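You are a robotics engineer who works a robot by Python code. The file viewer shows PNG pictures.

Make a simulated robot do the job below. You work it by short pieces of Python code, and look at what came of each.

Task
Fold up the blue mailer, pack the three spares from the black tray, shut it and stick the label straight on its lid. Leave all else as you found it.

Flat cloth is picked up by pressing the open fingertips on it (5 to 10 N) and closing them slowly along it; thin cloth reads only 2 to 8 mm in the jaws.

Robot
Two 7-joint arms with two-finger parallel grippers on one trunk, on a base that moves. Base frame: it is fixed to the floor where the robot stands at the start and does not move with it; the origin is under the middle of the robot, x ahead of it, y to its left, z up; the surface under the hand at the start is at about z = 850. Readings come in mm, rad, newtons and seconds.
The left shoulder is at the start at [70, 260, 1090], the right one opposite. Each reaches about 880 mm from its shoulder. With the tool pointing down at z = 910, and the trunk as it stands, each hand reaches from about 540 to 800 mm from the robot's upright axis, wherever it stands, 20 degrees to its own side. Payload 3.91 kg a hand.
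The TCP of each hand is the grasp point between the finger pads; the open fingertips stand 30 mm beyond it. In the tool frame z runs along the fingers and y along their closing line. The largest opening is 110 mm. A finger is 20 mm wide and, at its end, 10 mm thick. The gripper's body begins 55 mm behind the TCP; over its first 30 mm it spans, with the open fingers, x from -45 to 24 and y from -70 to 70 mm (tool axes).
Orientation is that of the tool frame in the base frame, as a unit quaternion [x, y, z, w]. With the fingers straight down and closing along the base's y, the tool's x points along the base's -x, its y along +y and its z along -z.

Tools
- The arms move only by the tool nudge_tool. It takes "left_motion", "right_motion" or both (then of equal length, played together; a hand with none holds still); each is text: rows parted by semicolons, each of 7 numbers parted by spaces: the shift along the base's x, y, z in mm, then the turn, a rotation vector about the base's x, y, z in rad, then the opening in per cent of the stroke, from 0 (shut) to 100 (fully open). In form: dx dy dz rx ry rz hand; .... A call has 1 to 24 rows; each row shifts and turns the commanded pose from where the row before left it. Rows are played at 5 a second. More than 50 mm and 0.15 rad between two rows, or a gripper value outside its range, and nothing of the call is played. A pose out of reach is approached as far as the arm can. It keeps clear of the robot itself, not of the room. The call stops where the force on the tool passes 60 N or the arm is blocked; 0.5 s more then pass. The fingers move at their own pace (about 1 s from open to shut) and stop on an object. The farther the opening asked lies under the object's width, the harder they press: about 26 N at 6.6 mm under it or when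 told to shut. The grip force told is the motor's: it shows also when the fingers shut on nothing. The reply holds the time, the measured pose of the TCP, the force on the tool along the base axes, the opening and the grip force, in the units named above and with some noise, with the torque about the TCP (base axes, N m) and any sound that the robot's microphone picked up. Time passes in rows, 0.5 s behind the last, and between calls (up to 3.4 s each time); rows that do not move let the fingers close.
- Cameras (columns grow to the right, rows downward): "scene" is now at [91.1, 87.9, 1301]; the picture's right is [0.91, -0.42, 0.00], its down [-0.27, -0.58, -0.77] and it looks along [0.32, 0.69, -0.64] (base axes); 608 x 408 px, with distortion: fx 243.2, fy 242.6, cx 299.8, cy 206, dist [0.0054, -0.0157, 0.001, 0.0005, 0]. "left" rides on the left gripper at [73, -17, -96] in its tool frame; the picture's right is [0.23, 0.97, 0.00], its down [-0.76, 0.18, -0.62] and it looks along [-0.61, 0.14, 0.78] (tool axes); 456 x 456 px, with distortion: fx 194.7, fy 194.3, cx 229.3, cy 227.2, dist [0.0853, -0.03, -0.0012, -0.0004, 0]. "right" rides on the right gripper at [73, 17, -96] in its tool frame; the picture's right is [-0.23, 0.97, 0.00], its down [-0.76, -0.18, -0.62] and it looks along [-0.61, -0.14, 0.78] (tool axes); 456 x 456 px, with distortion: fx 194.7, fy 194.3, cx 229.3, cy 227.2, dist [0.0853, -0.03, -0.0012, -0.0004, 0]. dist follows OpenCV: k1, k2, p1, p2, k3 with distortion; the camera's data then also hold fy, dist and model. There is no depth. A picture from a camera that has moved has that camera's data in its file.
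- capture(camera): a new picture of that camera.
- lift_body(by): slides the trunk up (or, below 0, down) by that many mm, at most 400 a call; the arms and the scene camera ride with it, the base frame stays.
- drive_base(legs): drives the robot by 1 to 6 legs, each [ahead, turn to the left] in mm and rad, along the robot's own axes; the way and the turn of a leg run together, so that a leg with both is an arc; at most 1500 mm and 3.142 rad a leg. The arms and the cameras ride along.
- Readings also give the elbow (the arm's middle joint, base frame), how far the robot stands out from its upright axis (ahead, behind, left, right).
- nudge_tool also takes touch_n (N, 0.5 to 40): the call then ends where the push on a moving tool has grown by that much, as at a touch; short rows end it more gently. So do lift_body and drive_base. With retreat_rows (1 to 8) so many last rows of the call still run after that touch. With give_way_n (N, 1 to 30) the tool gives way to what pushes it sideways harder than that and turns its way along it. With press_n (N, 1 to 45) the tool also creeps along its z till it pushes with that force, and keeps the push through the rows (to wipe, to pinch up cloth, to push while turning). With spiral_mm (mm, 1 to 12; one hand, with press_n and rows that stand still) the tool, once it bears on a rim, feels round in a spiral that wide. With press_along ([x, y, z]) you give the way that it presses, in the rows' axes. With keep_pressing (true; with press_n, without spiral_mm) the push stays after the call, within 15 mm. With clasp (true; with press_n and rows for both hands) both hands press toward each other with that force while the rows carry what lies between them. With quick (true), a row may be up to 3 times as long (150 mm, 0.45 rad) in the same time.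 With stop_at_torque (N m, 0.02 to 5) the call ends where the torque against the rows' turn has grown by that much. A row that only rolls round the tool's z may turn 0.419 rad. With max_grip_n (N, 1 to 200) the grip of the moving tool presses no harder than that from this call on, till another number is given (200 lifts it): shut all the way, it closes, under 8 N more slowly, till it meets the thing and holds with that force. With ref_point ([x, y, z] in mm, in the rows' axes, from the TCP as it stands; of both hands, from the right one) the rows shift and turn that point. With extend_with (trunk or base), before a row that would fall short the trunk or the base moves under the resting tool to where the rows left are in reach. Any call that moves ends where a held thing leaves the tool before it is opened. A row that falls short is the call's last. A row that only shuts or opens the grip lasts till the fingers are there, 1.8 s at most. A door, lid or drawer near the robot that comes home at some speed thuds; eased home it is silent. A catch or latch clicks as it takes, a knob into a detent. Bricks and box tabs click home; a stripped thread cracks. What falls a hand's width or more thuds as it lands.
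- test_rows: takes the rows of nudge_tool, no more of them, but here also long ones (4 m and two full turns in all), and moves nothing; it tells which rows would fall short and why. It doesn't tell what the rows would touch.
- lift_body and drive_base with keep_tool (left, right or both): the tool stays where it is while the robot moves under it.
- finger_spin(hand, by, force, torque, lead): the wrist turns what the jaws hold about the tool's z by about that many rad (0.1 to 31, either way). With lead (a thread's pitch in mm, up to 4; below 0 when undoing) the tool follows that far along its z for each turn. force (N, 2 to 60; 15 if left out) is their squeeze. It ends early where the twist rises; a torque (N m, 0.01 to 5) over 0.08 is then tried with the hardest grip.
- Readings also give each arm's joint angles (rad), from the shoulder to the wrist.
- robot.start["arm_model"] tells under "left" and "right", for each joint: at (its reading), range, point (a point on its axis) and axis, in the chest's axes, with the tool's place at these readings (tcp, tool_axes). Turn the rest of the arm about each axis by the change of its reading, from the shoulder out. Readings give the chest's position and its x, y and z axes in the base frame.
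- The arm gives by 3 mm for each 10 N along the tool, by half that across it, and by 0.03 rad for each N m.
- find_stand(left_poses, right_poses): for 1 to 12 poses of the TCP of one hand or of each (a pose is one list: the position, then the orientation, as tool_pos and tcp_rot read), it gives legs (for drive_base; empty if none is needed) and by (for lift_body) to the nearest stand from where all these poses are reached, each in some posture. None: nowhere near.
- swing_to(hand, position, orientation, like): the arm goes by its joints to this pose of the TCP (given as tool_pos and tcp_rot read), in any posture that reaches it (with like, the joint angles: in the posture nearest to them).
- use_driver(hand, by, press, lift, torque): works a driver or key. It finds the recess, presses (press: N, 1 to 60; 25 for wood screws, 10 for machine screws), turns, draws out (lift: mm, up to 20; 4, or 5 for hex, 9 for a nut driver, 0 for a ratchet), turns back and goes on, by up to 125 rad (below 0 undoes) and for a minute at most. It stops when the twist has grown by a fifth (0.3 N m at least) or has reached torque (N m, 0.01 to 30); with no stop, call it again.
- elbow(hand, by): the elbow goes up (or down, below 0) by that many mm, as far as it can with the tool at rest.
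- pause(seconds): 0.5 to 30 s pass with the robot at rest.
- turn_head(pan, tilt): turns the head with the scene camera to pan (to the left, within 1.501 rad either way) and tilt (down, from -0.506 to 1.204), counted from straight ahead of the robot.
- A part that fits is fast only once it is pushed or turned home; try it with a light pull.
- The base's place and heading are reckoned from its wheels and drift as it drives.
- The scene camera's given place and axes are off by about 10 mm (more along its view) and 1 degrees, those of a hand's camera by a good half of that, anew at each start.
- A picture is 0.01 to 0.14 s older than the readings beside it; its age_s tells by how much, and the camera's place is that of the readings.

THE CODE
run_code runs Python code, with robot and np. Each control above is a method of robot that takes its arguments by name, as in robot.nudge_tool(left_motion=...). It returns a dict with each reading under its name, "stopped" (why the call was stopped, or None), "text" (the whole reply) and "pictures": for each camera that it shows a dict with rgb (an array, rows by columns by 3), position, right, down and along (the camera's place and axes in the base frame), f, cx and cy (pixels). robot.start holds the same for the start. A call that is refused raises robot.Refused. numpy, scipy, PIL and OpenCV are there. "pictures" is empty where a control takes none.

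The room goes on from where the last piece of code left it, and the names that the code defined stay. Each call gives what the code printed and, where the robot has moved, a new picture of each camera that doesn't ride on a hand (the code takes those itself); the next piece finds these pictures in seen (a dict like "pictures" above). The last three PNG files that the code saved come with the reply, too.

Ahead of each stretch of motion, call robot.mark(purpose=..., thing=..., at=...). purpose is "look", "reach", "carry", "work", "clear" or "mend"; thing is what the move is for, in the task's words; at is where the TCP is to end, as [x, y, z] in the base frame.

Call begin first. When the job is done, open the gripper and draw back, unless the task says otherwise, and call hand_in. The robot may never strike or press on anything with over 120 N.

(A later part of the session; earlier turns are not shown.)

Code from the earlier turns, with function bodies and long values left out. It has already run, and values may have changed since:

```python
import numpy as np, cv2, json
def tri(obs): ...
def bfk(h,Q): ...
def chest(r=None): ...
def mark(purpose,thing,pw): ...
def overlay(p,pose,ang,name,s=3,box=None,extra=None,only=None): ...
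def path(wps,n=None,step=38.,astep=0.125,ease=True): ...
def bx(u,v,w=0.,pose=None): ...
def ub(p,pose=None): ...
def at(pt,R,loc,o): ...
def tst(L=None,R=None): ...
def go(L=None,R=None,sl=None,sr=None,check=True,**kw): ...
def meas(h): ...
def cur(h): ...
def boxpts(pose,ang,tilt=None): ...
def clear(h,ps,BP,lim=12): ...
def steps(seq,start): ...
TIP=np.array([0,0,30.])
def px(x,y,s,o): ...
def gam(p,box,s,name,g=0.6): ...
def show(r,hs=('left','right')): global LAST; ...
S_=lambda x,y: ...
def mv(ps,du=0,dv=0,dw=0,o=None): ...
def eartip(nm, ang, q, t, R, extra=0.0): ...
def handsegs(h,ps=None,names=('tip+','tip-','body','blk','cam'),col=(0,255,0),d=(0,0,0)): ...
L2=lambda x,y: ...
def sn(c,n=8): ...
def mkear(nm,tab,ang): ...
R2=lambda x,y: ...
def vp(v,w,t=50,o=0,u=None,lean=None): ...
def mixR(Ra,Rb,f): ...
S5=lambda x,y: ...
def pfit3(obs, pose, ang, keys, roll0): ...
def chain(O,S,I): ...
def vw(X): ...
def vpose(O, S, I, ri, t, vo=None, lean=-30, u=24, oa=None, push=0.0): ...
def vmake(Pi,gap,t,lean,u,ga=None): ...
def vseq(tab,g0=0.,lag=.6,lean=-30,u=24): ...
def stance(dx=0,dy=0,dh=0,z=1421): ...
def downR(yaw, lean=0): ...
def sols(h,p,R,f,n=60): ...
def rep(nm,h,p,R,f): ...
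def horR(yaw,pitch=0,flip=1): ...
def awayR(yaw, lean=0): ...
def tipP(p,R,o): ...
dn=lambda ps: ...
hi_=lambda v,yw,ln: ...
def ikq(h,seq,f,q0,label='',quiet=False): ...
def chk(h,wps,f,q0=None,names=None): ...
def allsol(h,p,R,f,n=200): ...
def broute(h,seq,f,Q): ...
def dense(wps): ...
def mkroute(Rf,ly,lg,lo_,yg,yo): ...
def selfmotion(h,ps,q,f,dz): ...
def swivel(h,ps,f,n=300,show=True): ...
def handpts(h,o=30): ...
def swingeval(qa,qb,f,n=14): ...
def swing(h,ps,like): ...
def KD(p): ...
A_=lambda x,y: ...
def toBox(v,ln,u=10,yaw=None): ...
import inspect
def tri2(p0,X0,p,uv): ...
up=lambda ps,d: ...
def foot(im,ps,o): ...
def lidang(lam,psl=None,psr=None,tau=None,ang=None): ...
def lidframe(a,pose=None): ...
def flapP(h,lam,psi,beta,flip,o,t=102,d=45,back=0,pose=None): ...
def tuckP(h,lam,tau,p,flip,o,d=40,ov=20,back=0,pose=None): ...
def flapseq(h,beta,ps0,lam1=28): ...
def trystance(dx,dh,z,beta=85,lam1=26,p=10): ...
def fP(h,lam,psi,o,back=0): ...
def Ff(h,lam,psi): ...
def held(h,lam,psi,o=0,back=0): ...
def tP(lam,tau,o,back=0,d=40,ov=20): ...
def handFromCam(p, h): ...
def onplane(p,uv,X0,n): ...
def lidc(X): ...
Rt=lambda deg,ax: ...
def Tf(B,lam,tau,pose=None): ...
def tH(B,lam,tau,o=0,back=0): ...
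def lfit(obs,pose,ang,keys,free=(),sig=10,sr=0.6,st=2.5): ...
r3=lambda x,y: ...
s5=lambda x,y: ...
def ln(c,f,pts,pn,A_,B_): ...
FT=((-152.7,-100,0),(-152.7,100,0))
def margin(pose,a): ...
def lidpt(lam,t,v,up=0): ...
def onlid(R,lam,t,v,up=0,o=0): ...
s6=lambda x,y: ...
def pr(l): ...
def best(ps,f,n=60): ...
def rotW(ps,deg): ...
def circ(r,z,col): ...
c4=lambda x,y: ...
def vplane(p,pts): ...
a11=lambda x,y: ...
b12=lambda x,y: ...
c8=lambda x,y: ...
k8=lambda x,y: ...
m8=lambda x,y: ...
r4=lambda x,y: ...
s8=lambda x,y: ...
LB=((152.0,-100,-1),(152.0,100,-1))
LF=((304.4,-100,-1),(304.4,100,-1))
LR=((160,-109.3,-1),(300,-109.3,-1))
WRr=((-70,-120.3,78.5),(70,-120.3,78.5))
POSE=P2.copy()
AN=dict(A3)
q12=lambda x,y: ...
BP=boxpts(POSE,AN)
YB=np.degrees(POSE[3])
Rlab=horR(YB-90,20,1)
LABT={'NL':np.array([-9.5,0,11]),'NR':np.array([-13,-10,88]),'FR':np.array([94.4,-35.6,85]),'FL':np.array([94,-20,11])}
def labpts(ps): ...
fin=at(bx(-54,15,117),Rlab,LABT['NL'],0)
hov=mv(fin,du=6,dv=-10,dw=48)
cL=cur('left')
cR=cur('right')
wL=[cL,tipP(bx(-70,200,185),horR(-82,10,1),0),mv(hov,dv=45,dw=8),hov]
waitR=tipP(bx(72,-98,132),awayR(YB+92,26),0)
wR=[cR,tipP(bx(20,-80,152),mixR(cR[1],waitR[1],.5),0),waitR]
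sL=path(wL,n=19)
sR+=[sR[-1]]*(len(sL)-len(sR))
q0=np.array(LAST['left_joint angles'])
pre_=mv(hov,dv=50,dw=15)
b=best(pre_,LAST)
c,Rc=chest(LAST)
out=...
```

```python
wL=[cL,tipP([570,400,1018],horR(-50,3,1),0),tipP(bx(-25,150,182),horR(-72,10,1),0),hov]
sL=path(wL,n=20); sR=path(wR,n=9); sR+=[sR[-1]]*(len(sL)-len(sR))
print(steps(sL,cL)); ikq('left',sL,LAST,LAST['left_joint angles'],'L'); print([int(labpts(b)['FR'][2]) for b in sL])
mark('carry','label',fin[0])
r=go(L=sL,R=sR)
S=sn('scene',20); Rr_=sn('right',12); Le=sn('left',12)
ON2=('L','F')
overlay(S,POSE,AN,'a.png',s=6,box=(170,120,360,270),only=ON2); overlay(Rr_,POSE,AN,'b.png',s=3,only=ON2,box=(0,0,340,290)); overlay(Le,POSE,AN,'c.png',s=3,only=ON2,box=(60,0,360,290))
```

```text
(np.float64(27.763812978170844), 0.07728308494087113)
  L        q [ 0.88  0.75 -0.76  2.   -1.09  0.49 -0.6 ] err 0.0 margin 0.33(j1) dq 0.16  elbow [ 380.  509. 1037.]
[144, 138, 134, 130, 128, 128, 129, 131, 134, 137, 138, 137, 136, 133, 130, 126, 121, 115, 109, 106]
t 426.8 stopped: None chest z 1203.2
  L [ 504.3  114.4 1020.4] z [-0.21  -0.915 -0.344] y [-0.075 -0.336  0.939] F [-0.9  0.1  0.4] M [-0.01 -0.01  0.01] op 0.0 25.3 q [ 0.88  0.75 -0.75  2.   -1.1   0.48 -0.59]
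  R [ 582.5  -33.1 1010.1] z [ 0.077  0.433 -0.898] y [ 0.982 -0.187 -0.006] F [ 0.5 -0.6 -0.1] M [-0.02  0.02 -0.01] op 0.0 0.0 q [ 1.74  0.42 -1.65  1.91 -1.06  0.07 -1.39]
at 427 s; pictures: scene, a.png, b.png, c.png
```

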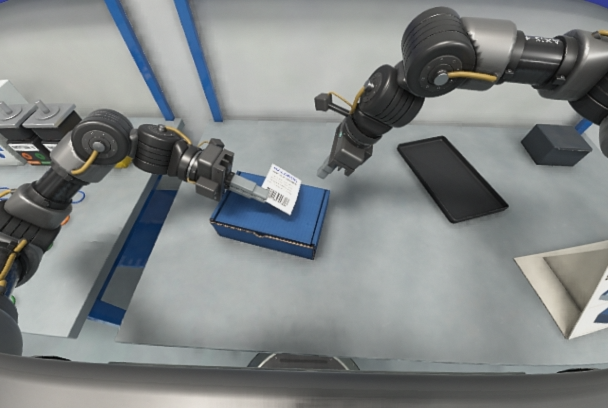

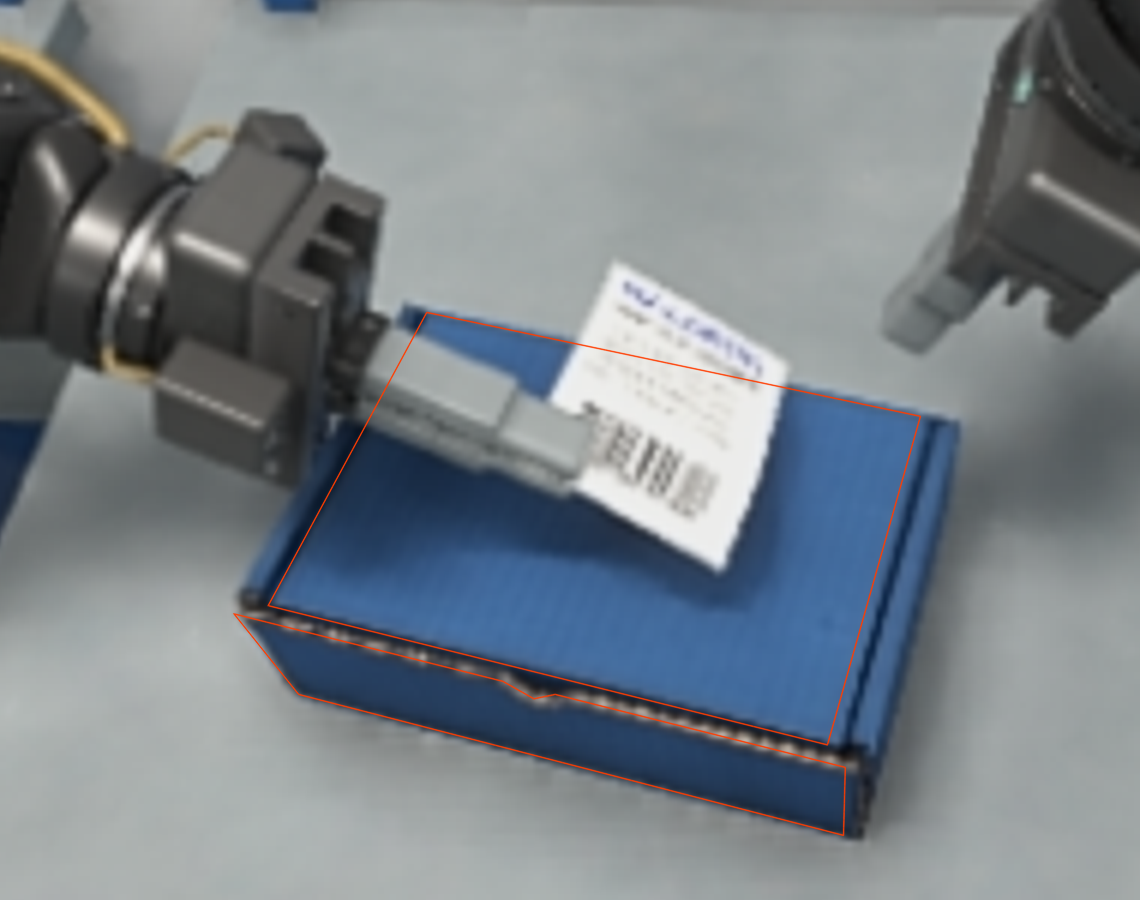

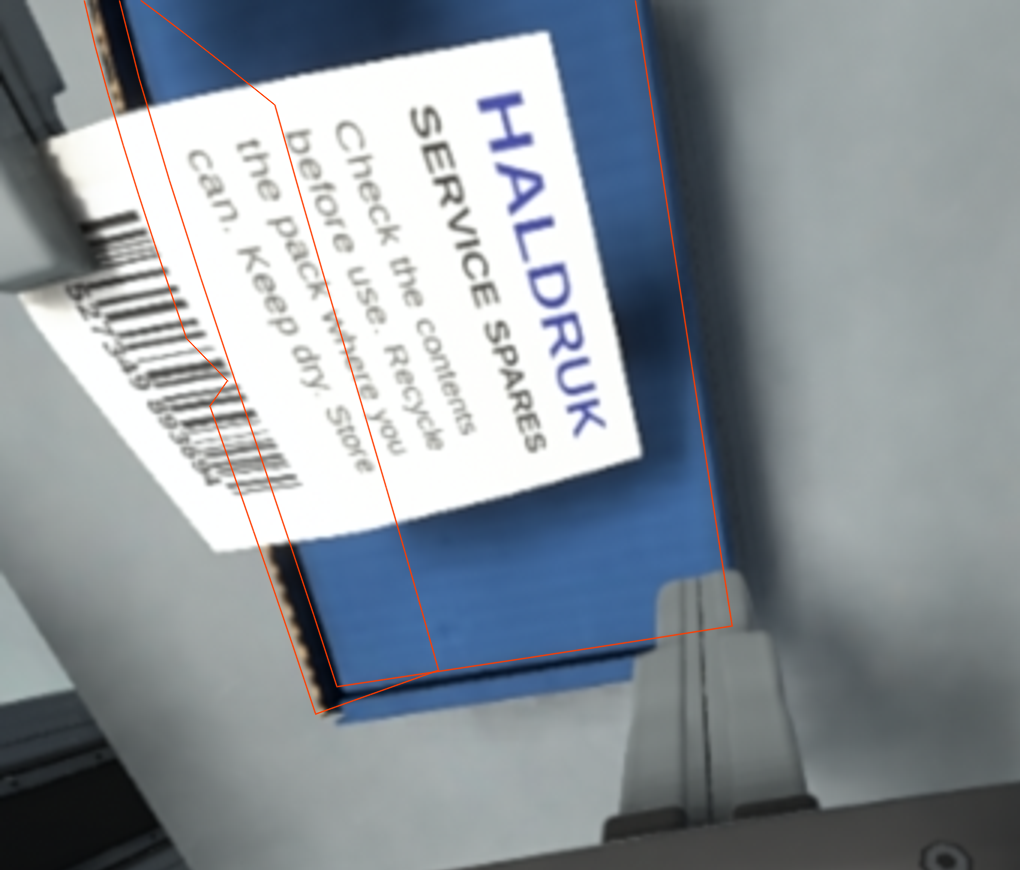

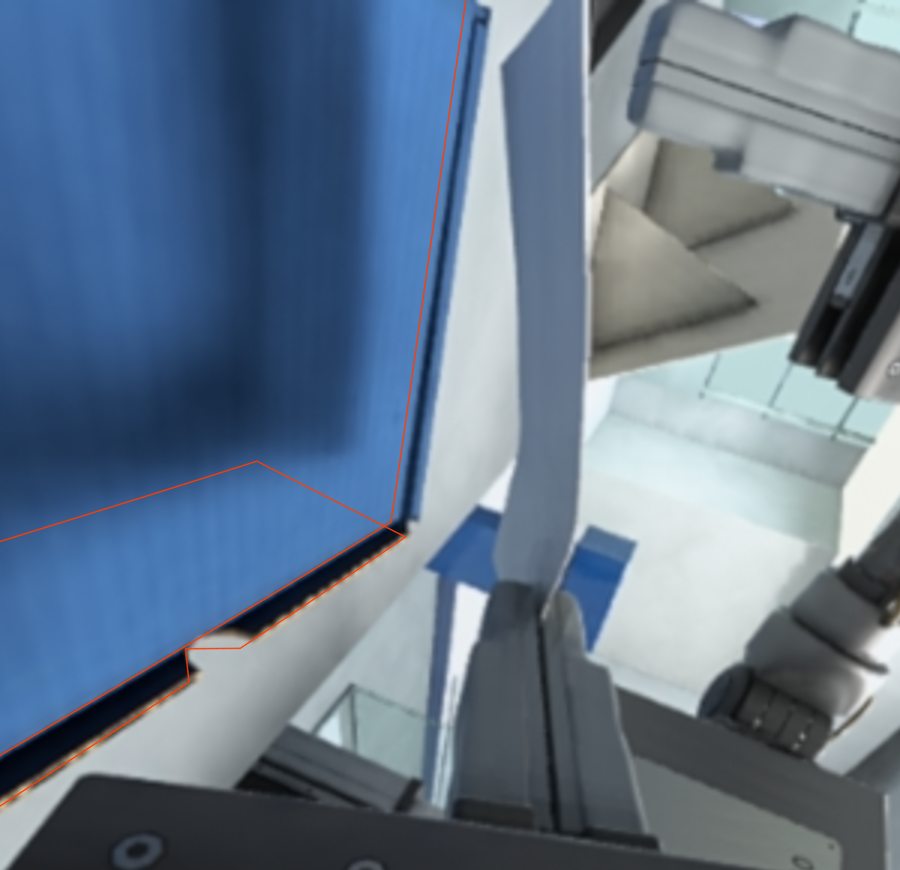

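```python
R3=lambda x,y:px(x,y,3,(0,0)); S6=lambda x,y:px(x,y,6,(170,120)); L3=lambda x,y:px(x,y,3,(60,0))
obs=ln(Rr_,R3,[(647,10),(728,560)],'L',*LB)+ln(Rr_,R3,[(127,10),(300,550),(338,685)],'L',*LF)+ln(Rr_,R3,[(350,692),(650,645)],'L',*LR)+ln(Rr_,R3,[(345,723),(625,681)],'base',*WRr)+ln(Rr_,R3,[(95,10),(275,560),(320,700)],'F',*FT)
obs+=ln(S,S6,[(430,310),(570,341),(900,410)],'L',*LB)+ln(S,S6,[(275,604),(825,741)],'L',*LF)+ln(S,S6,[(262,620),(840,762)],'F',*FT)+ln(S,S6,[(302,697),(845,834)],'base',(-78,-100,-1),(-78,100,-1))+ln(S,S6,[(960,425),(880,750)],'base',*WRr)
obs+=ln(Le,L3,[(10,748),(390,521)],'L',*LF)+ln(Le,L3,[(473,30),(403,500)],'L',*LR)+ln(Le,L3,[(10,795),(395,541)],'F',*FT)
P2,A3,(S2,R2c)=lfit(obs,POSE,AN,('B','F','L'),free=(S,Rr_),sig=1)
POSE=P2.copy(); AN=dict(A3)
pts={'FL':[(R2c,R3(549,32)),(S2,S6(615,261))],'FR':[(R2c,R3(642,456)),(S2,S6(790,365)),(Le,L3(502,66))],'NR':[(R2c,R3(216,552)),(S2,S6(722,574)),(Le,L3(494,556))]}
T,R,o=meas('left'); LC={}
for k,ob in pts.items():
    X,e=tri(ob); LC[k]=X; print(k,ub(X).round(1),np.round(e,1),'tool',((X-T)@R).round(1))
print('FL-FR',np.linalg.norm(LC['FL']-LC['FR']),'NR-FR',np.linalg.norm(LC['NR']-LC['FR']),'NL',ub(T+R@LABT['NL']).round(1),'hand yaw rel',np.degrees(np.arctan2(R[1,0],R[0,0])-POSE[3]))
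```

```text
lfit [539.7  87.1 851.5] shift [ 2.1 -4.7  0. ] yaw -12.82 {'B': 91.7, 'F': 84.3, 'L': 90.1} cam [ 0.1 -0.2 -0.  -1.7  0.4  1.6 -0.1  0.1  0.2  0.8 -2.5  3.7] 
res [ 0.2 -0.3  0.1  0.5 -0.8 -0.3  0.2 -0.  -0.  -0.1  0.4 -0.  -0.1 -0.4 -0.6  0.5  0.1  0.   0.1  0.   0.2 -0.4  0.3  0.3  0.1  0.1 -0.3 -0.2 -0.3]
FL [ 59.9  15.7 146.2] [1.1 1.1] tool [100.5 -20.1  10.5]
FR [ 56.5 -52.4 110.6] [1.1 1.  1.9] tool [ 97.3 -30.   86.8]
NR [-53.6 -59.7 131.1] [0.5 1.  0.7] tool [-12.8  -8.4  86.8]
FL-FR 76.9523330335932 NR-FR 112.1749750989095 NL [-50.1   8.5 165.1] hand yaw rel -0.07534330830149076
at 427 s; pictures: none, as the robot has not moved
```

```python
cL=cur('left'); BP=boxpts(POSE,AN)
c1=mv(cL,0.5,-6.5,-33); c2=mv(cL,0.5,2.5,-48)
print(clear('left',c1,BP,lim=20),'|',clear('left',c2,BP,lim=20))
sL=[mv(cL,0.2,-3,-8),mv(cL,0.5,-6,-19),mv(cL,0.5,-6.5,-28),c1,mv(cL,0.5,-3.5,-38),mv(cL,0.5,0,-44),c2]
mark('carry','label',c2[0])
r=go(L=sL)
S=sn('scene',20); Rr_=sn('right',12); Le=sn('left',12)
def rectseg(uc,vc,a=57,b=38.5,col=(0,255,0)):
    Q=[bx(uc+i*a,vc+j*b,75.7+0.031*(uc+i*a)) for i,j in ((1,1),(1,-1),(-1,-1),(-1,1))]; return [(Q[i],Q[(i+1)%4],col) for i in range(4)]
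def regcam(p,ref,raw):  # carry a fitted correction over to a new picture of the same standing camera
    q=dict(p)
    for k in('position','right','down','along'): q[k]=ref[k]
    return q
S=regcam(S,S2,None); Rr_=regcam(Rr_,R2c,None)
overlay(S,POSE,AN,'a.png',s=6,box=(170,120,360,270),only=ON2,extra=rectseg(0,-20.5)); overlay(Rr_,POSE,AN,'b.png',s=3,only=('L',),box=(0,0,340,290),extra=rectseg(0,-20.5)); gam(Le,(60,0,360,290),3,'c.png',0.8)
```

```text
table 100(body)  | table 85(body) body/L:8 body/Il:10 body/Sl:10 body/Ol:13 body/dl:13 body/eFl:14 body/T:14
t 428.5 stopped: None chest z 1203.2
  L [505.3 118.3 972.5] z [-0.21  -0.916 -0.342] y [-0.074 -0.334  0.94 ] F [ 0.5  0.  -0.7] M [-0.03 -0.01  0.01] op 0.0 25.3 q [ 0.81  0.75 -0.8   1.94 -1.08  0.46 -0.73]
  R [ 582.6  -33.3 1010. ] z [ 0.077  0.433 -0.898] y [ 0.982 -0.187 -0.006] F [-0.1  0.7 -1.3] M [-0.03  0.   -0.01] op 0.0 0.0 q [ 1.74  0.42 -1.65  1.91 -1.06  0.07 -1.39]
at 429 s; pictures: scene, a.png, b.png, c.png
```

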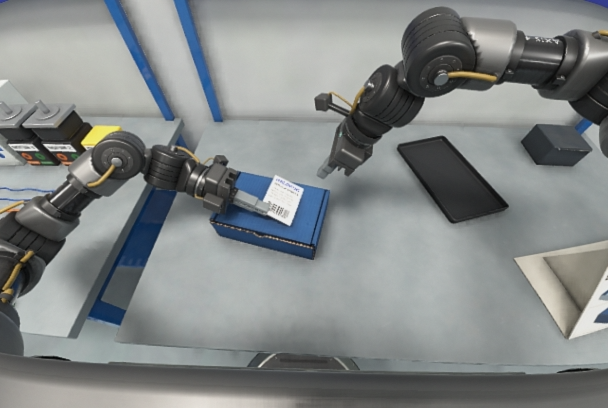

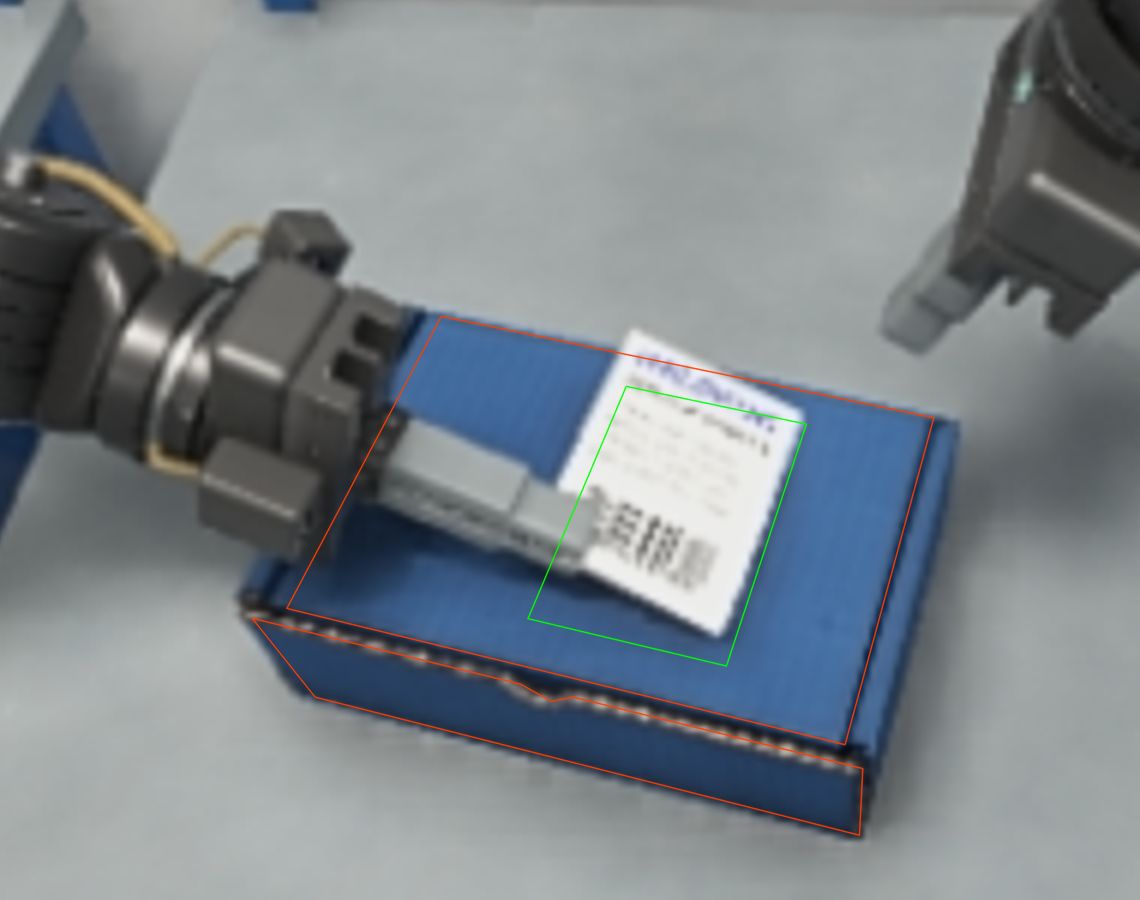

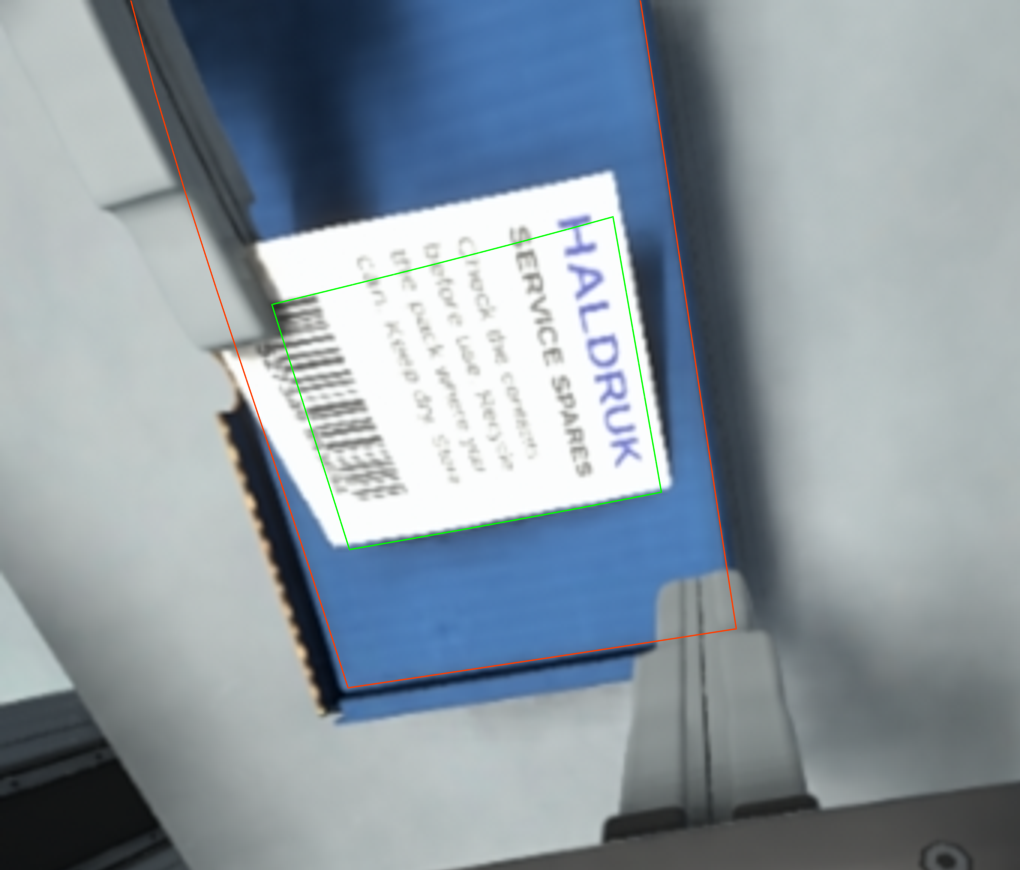

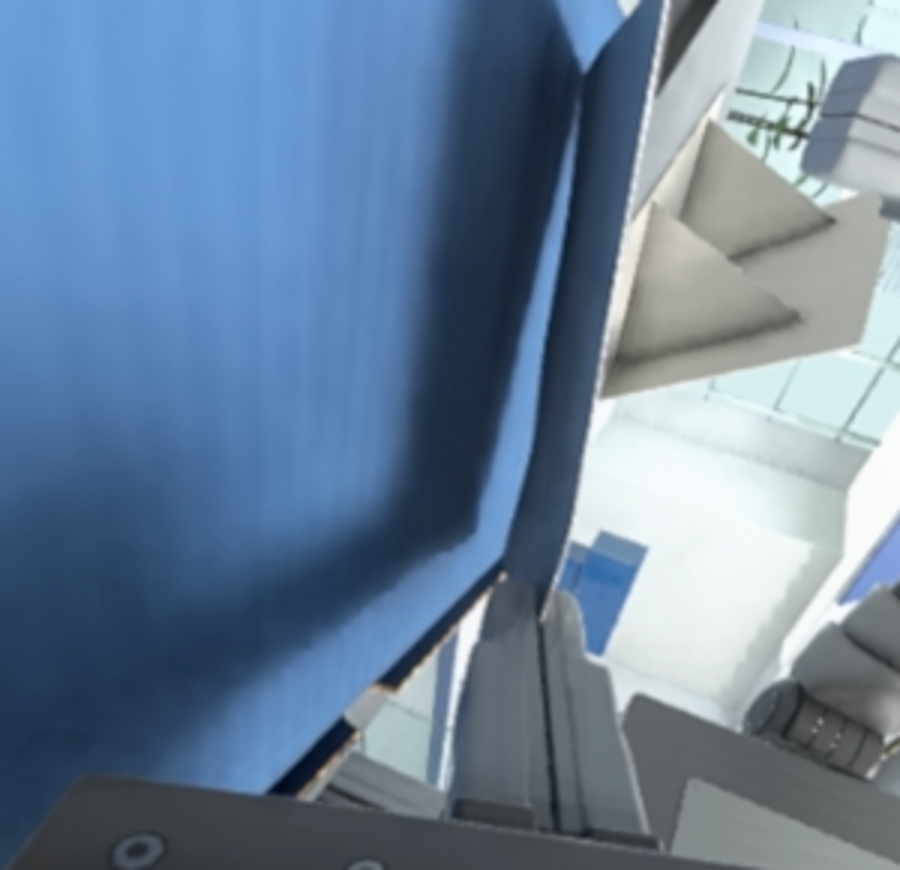

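```python
ps_=sn('scene'); pl_=sn('left'); pr_=sn('right')
overlay(ps_,None,None,'a.png',s=3,extra=rectseg(0,-20.5))
overlay(pl_,None,None,'b.png',s=2,extra=rectseg(0,-20.5))
overlay(pr_,None,None,'c.png',s=2,extra=rectseg(0,-20.5))
for h in('left','right'):
    p,R,o=meas(h); print(h,p.round(1),ub(p+R@TIP).round(1),o)
```

```text
left [505.3 118.3 972.5] [-40.5  -5.4 110.7] 0.0
right [ 582.6  -33.3 1010. ] [ 67.9 -94.7 131.6] 0.0
at 429 s; pictures: a.png, b.png, c.png
```

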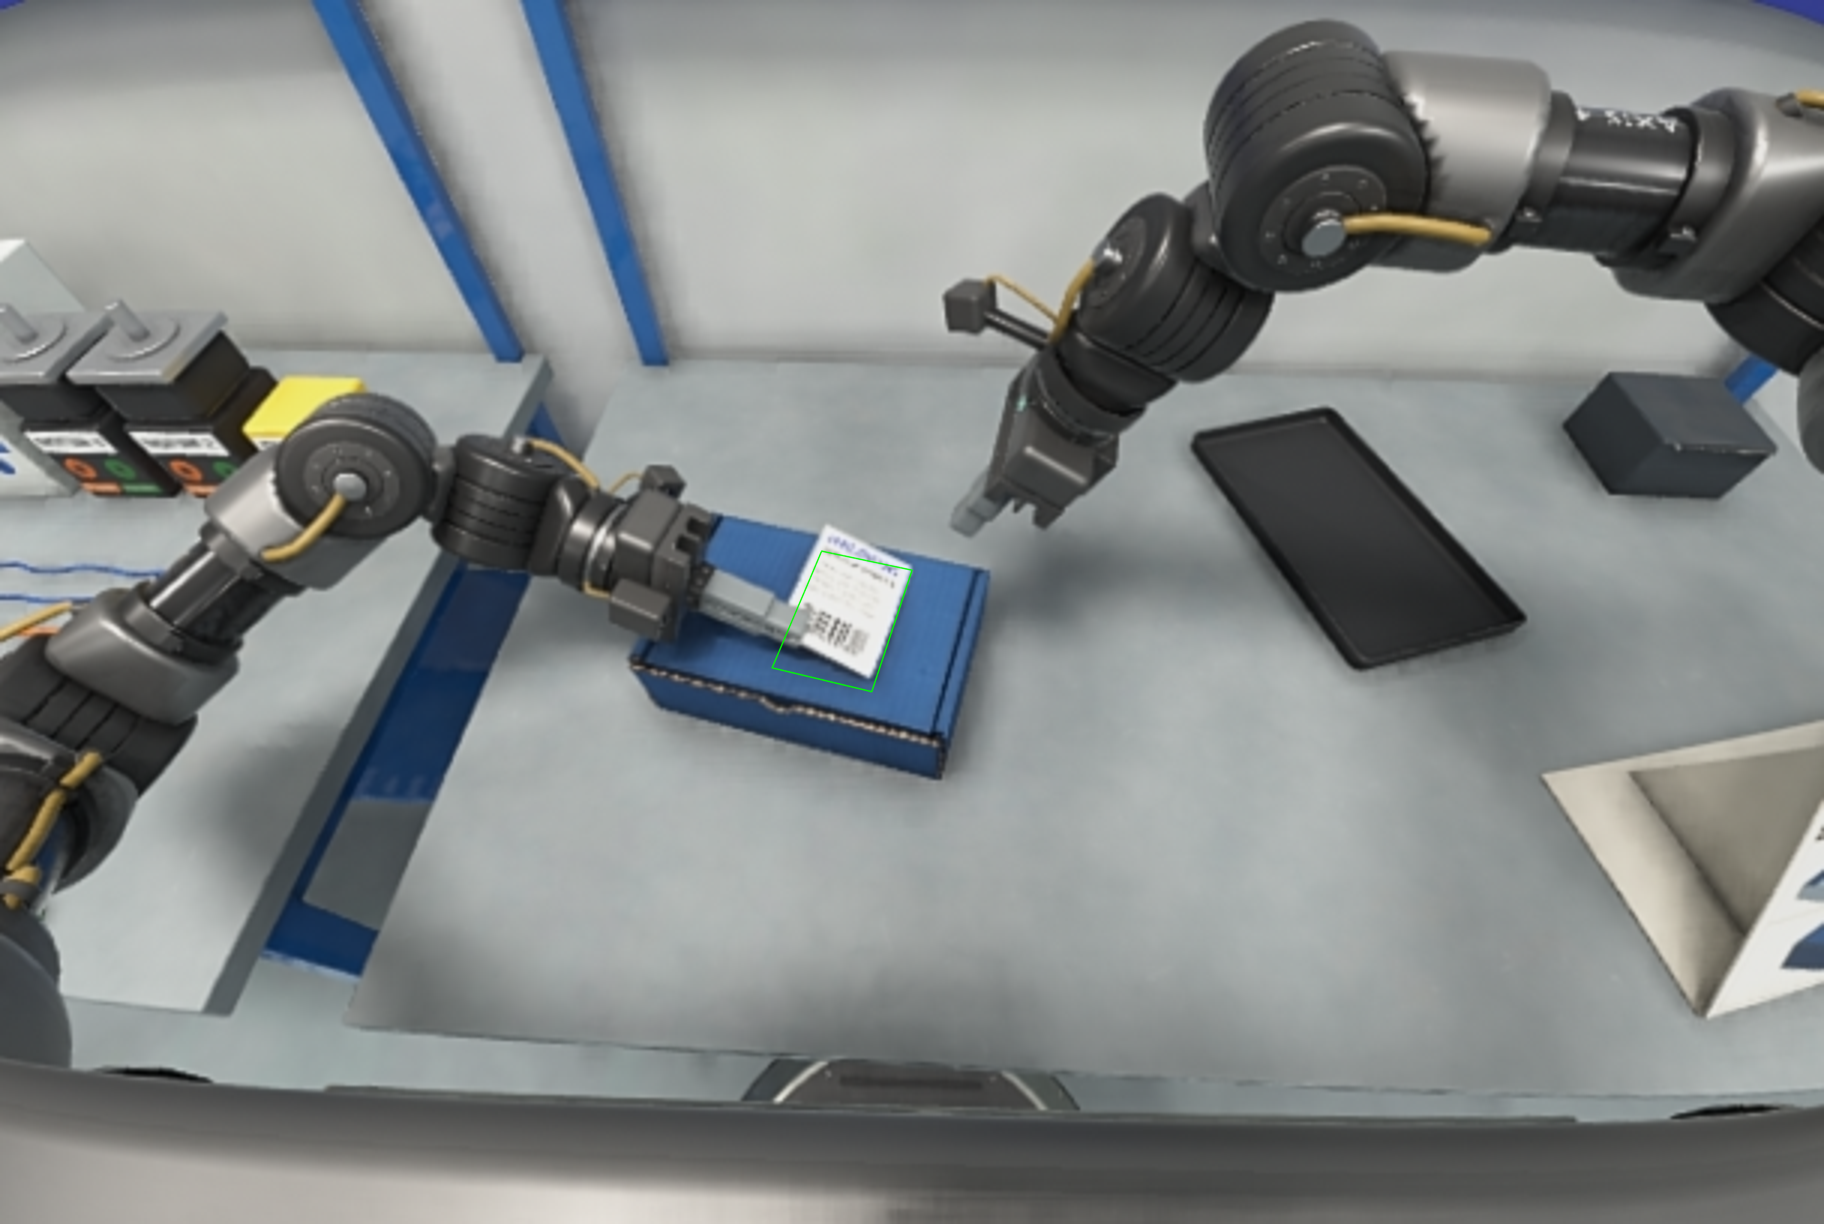

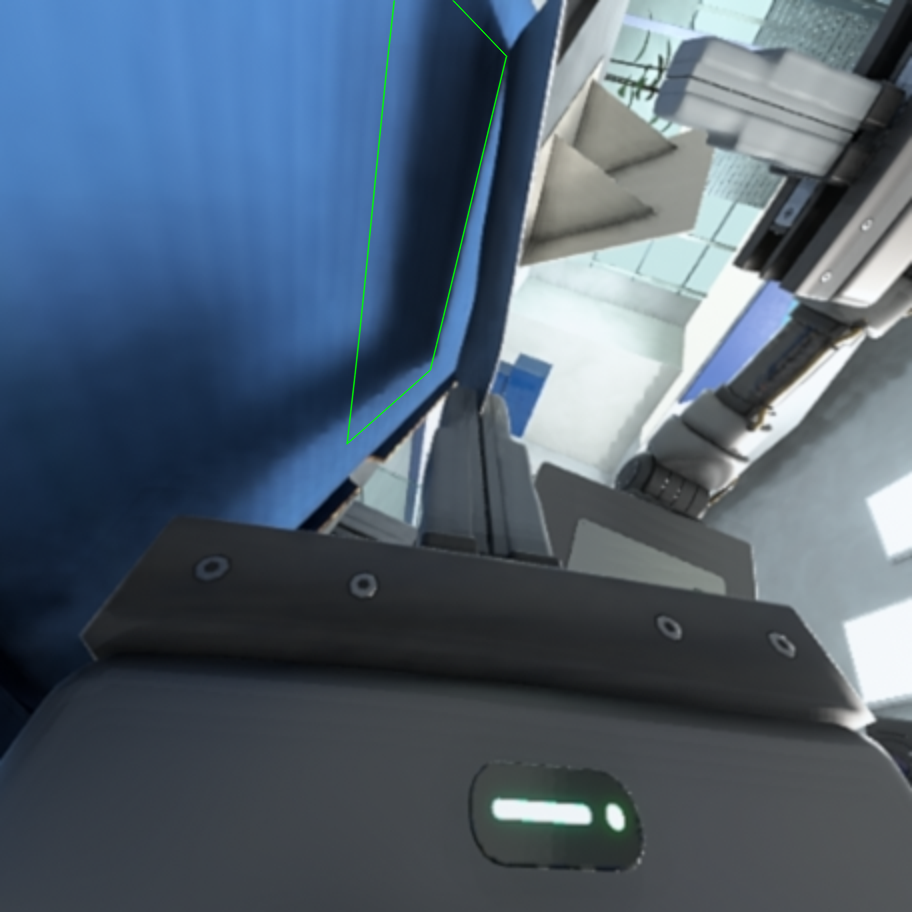

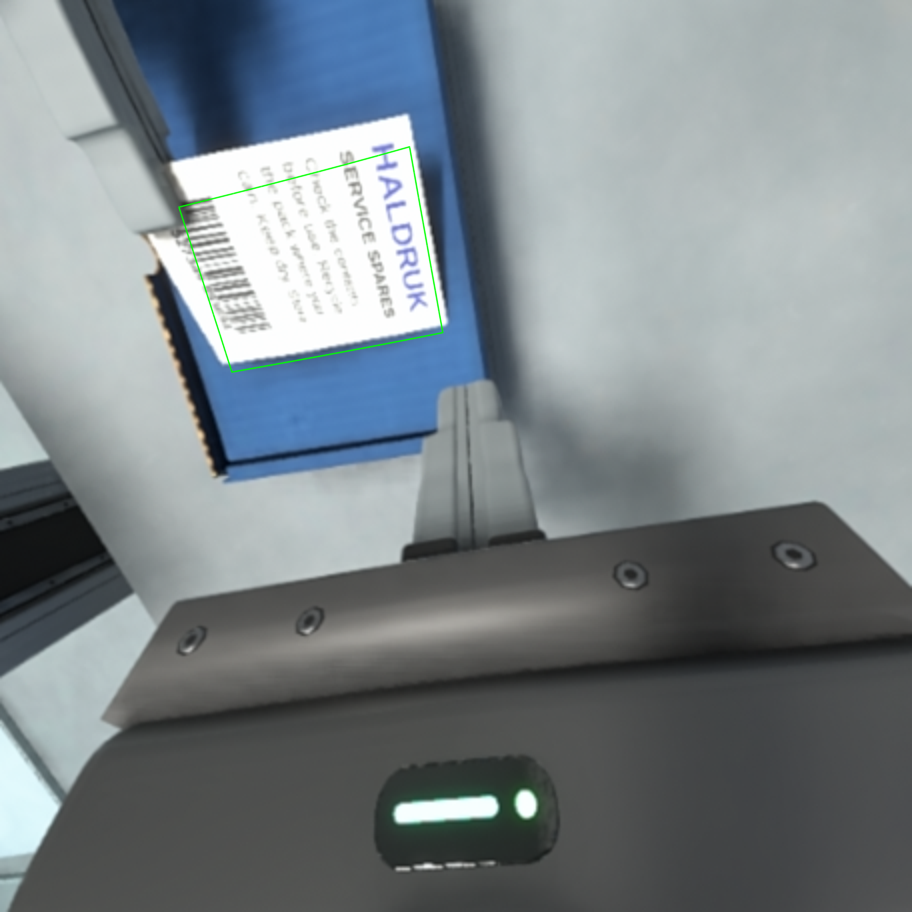

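```python
def lidw(u): return 75.7+0.031*u
def onlab(R,u,v,dw=0,o=0):
    # middle of the lowest tip edge at (u,v), dw above the lid
    sx=10. if (R@np.array([10.,0,0]))[2]<0 else -10.
    return at(bx(u,v,lidw(u)+dw),R,[sx,0,30.],o)
Rr=awayR(YB+90,26)
c=cur('right')
a1=onlab(Rr,42,-56,22); a2=onlab(Rr,42,-53,3); a3=onlab(Rr,42,-52.5,-4)
P1=path([c,a1,a2],step=22)+[a3,a3,a3]
print(len(P1),steps(P1,c)); print(tst(R=P1))
mark('work','label',a3[0])
r=go(R=P1)
ps_=sn('scene'); pl_=sn('left'); pr_=sn('right')
overlay(ps_,None,None,'a.png',s=6,extra=rectseg(0,-20.5),box=(200,130,380,270))
overlay(pl_,None,None,'b.png',s=2,extra=rectseg(0,-20.5))
overlay(pr_,None,None,'c.png',s=2,extra=rectseg(0,-20.5))
```

```text
9 (np.float64(20.55251702160948), 0.010943466635096917)
every row is in reach
t 430.6 stopped: None chest z 1198.9
  L [505.1 116.4 972.7] z [-0.205 -0.916 -0.346] y [-0.074 -0.338  0.938] F [ 3.9 -2.7 -2.4] M [ 0.06 -0.04  0.16] op 0.0 25.6 q [ 0.82  0.75 -0.8   1.94 -1.08  0.46 -0.72]
  R [568.9  23.3 962.1] z [ 0.109  0.433 -0.895] y [ 0.974 -0.228  0.008] F [-1.5  1.6 14.4] M [ 0.08 -0.02  0.02] op 0.0 0.1 q [ 1.66  0.27 -1.7   1.88 -1.   -0.08 -1.29]
at 431 s; pictures: scene, a.png, b.png, c.png
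```

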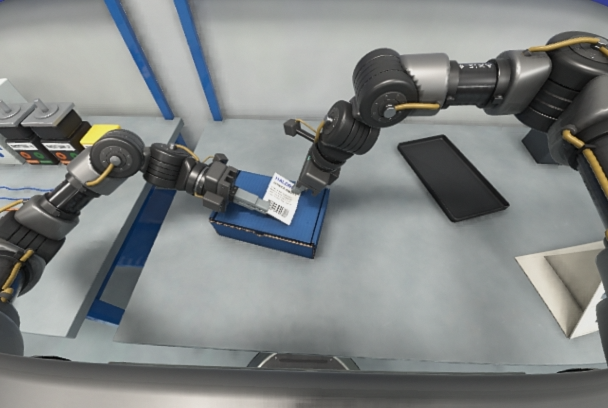

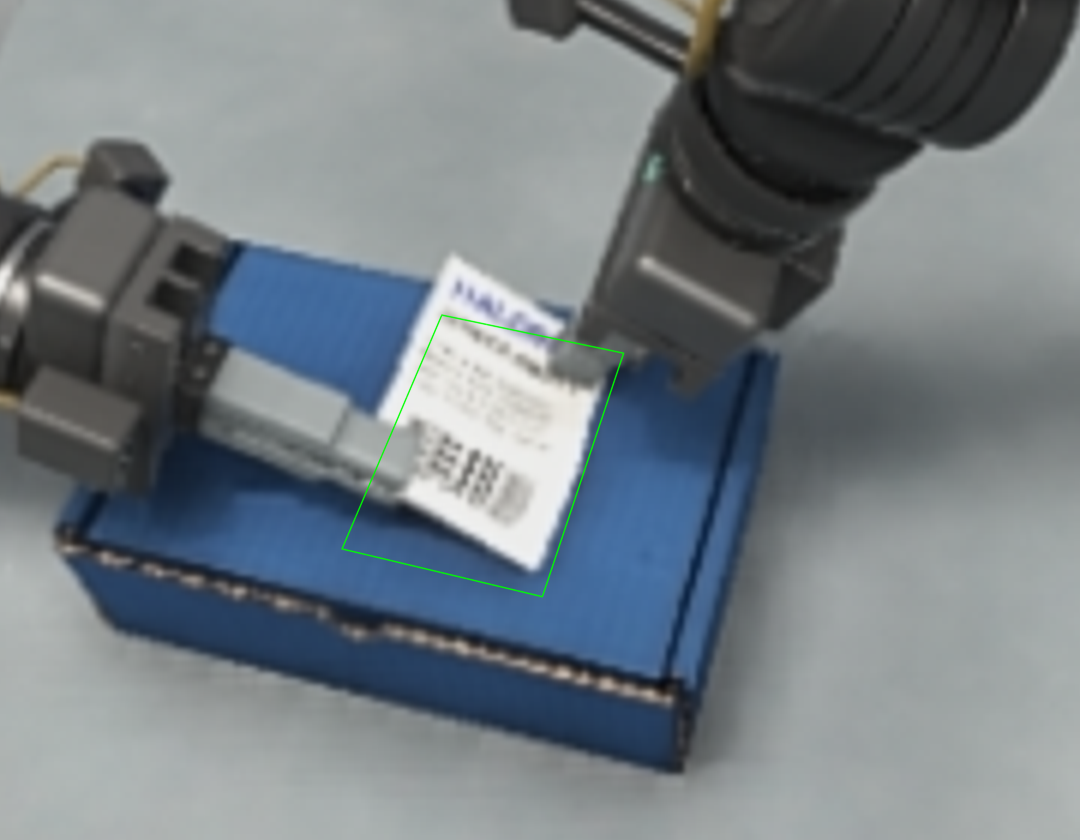

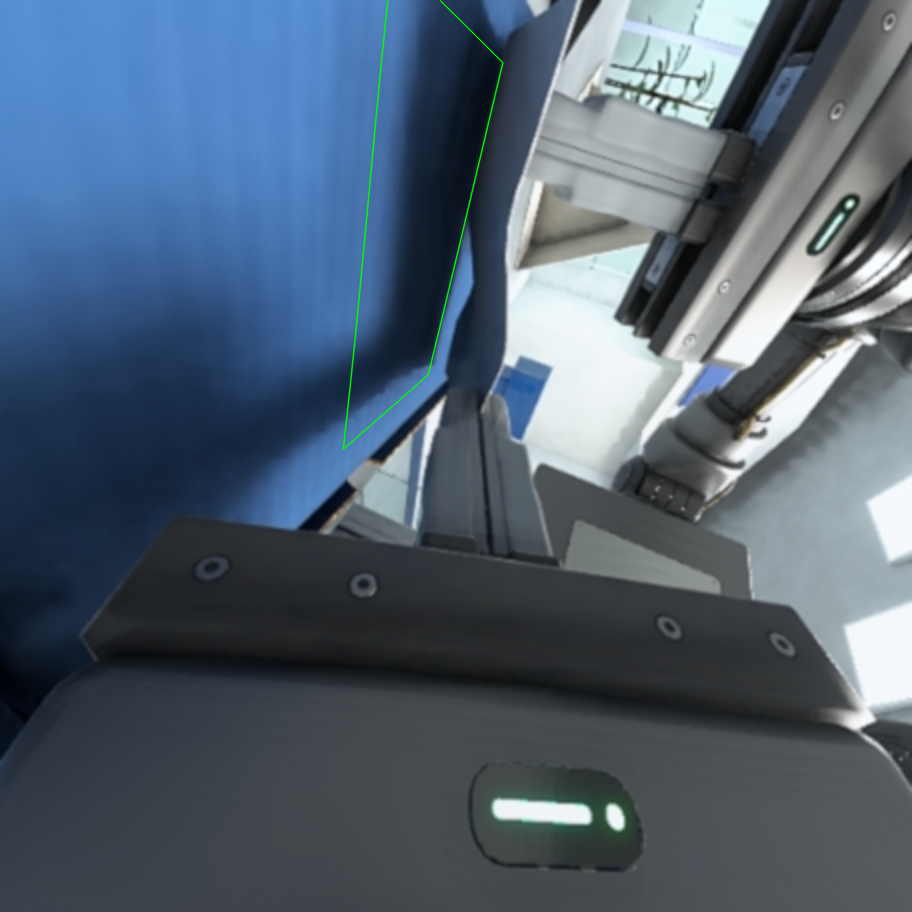

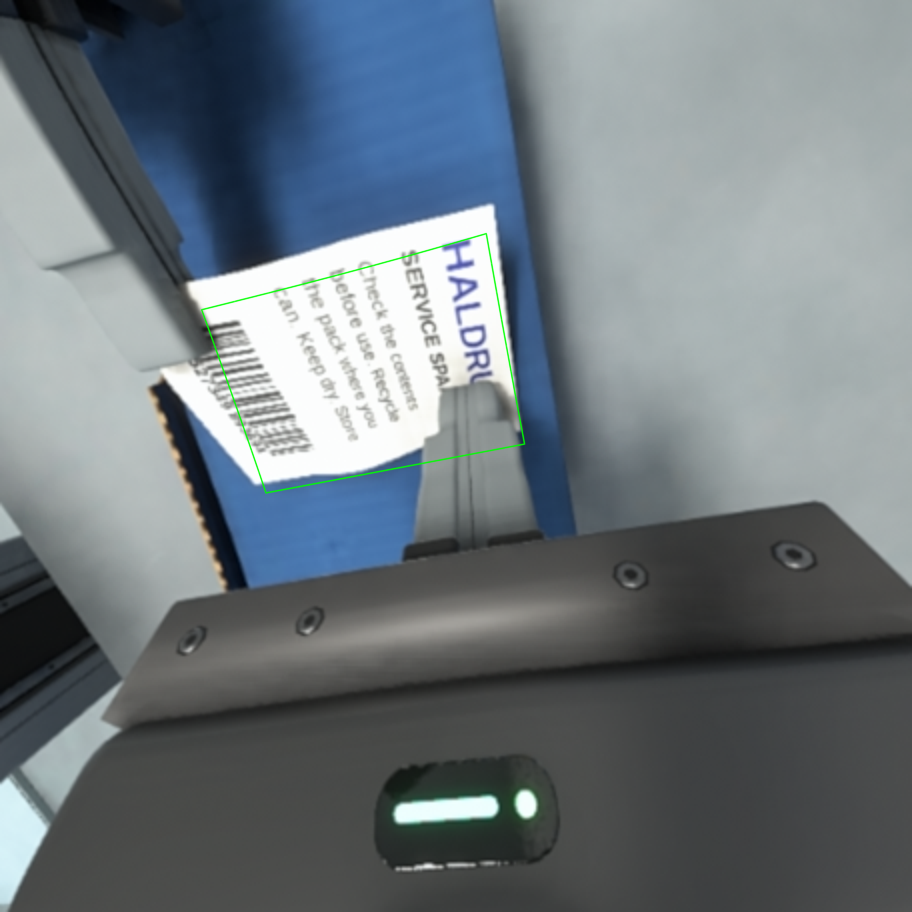

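```python
c=meas('left'); Rl0=c[1]
cL=cur('left'); print(cL[0].round(1),c[0].round(1))
o=13
l0=(c[0],c[1],o)
l1=(c[0]-Rl0[:,2]*38,c[1],o)
Rl1=horR(YB-90,48,1)
l2=at(bx(-25,72,108),Rl1,TIP,0)
P1=[(cL[0]*.5+c[0]*.5,c[1],o),l0]+path([l0,l1,l2],step=24)
print(len(P1),steps(P1,cL)); print(tst(L=P1))
BPn=boxpts(POSE,AN) if 'boxpts' in globals() else None
for ps in P1[::2]+[P1[-1]]: print(ub(ps[0]+ps[1]@TIP).round(0),round(ps[2]),clear('left',ps,BP))
```

```text
[504.6 117.1 973.2] [505.1 116.4 972.7]
10 (np.float64(19.9421947568322), 0.1011204088941406)
every row is in reach
[-40.  -7. 111.] 13 table 86(body) body/L:9 body/Il:11 body/Sl:11
[-41.   4. 116.] 13 table 90(body) body/Il:12 body/Sl:12
[-39.  35. 122.] 11 table 103(body) 
[-34.  57. 116.] 6 table 107(tip-) 
[-27.  70. 110.] 1 table 104(tip-) 
[-25.  72. 108.] 0 table 103(tip-)
at 431 s; pictures: scene
```

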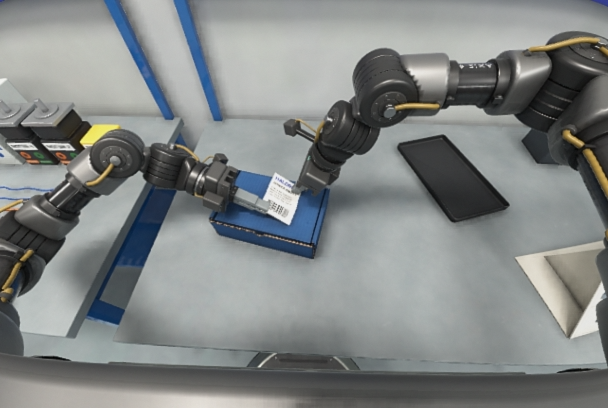

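```python
l1=(c[0]-Rl0[:,2]*36,c[1],o)
P1=[(cL[0]*.5+c[0]*.5,c[1],o),l0,l0]+path([l0,l1],step=14)
mark('clear','label',l1[0])
r=go(L=P1)
ps_=sn('scene'); pl_=sn('left'); pr_=sn('right')
overlay(ps_,None,None,'a.png',s=6,extra=rectseg(0,-20.5),box=(200,130,380,270))
overlay(pl_,None,None,'b.png',s=2,extra=rectseg(0,-20.5))
overlay(pr_,None,None,'c.png',s=2,extra=rectseg(0,-20.5))
```

```text
t 432.7 stopped: None chest z 1198.8
  L [513. 150. 986.] z [-0.207 -0.915 -0.346] y [-0.075 -0.338  0.938] F [-0.5  0.5  0.4] M [ 0.02  0.   -0.01] op 14.0 0.2 q [ 0.85  0.81 -0.78  1.92 -1.11  0.55 -0.74]
  R [568.9  24.1 962.5] z [ 0.107  0.43  -0.897] y [ 0.974 -0.228  0.006] F [-0.8  0.4  9.9] M [ 0.05 -0.01 -0.01] op 0.0 0.0 q [ 1.66  0.27 -1.7   1.88 -1.   -0.08 -1.3 ]
at 433 s; pictures: scene, a.png, b.png, c.png
```

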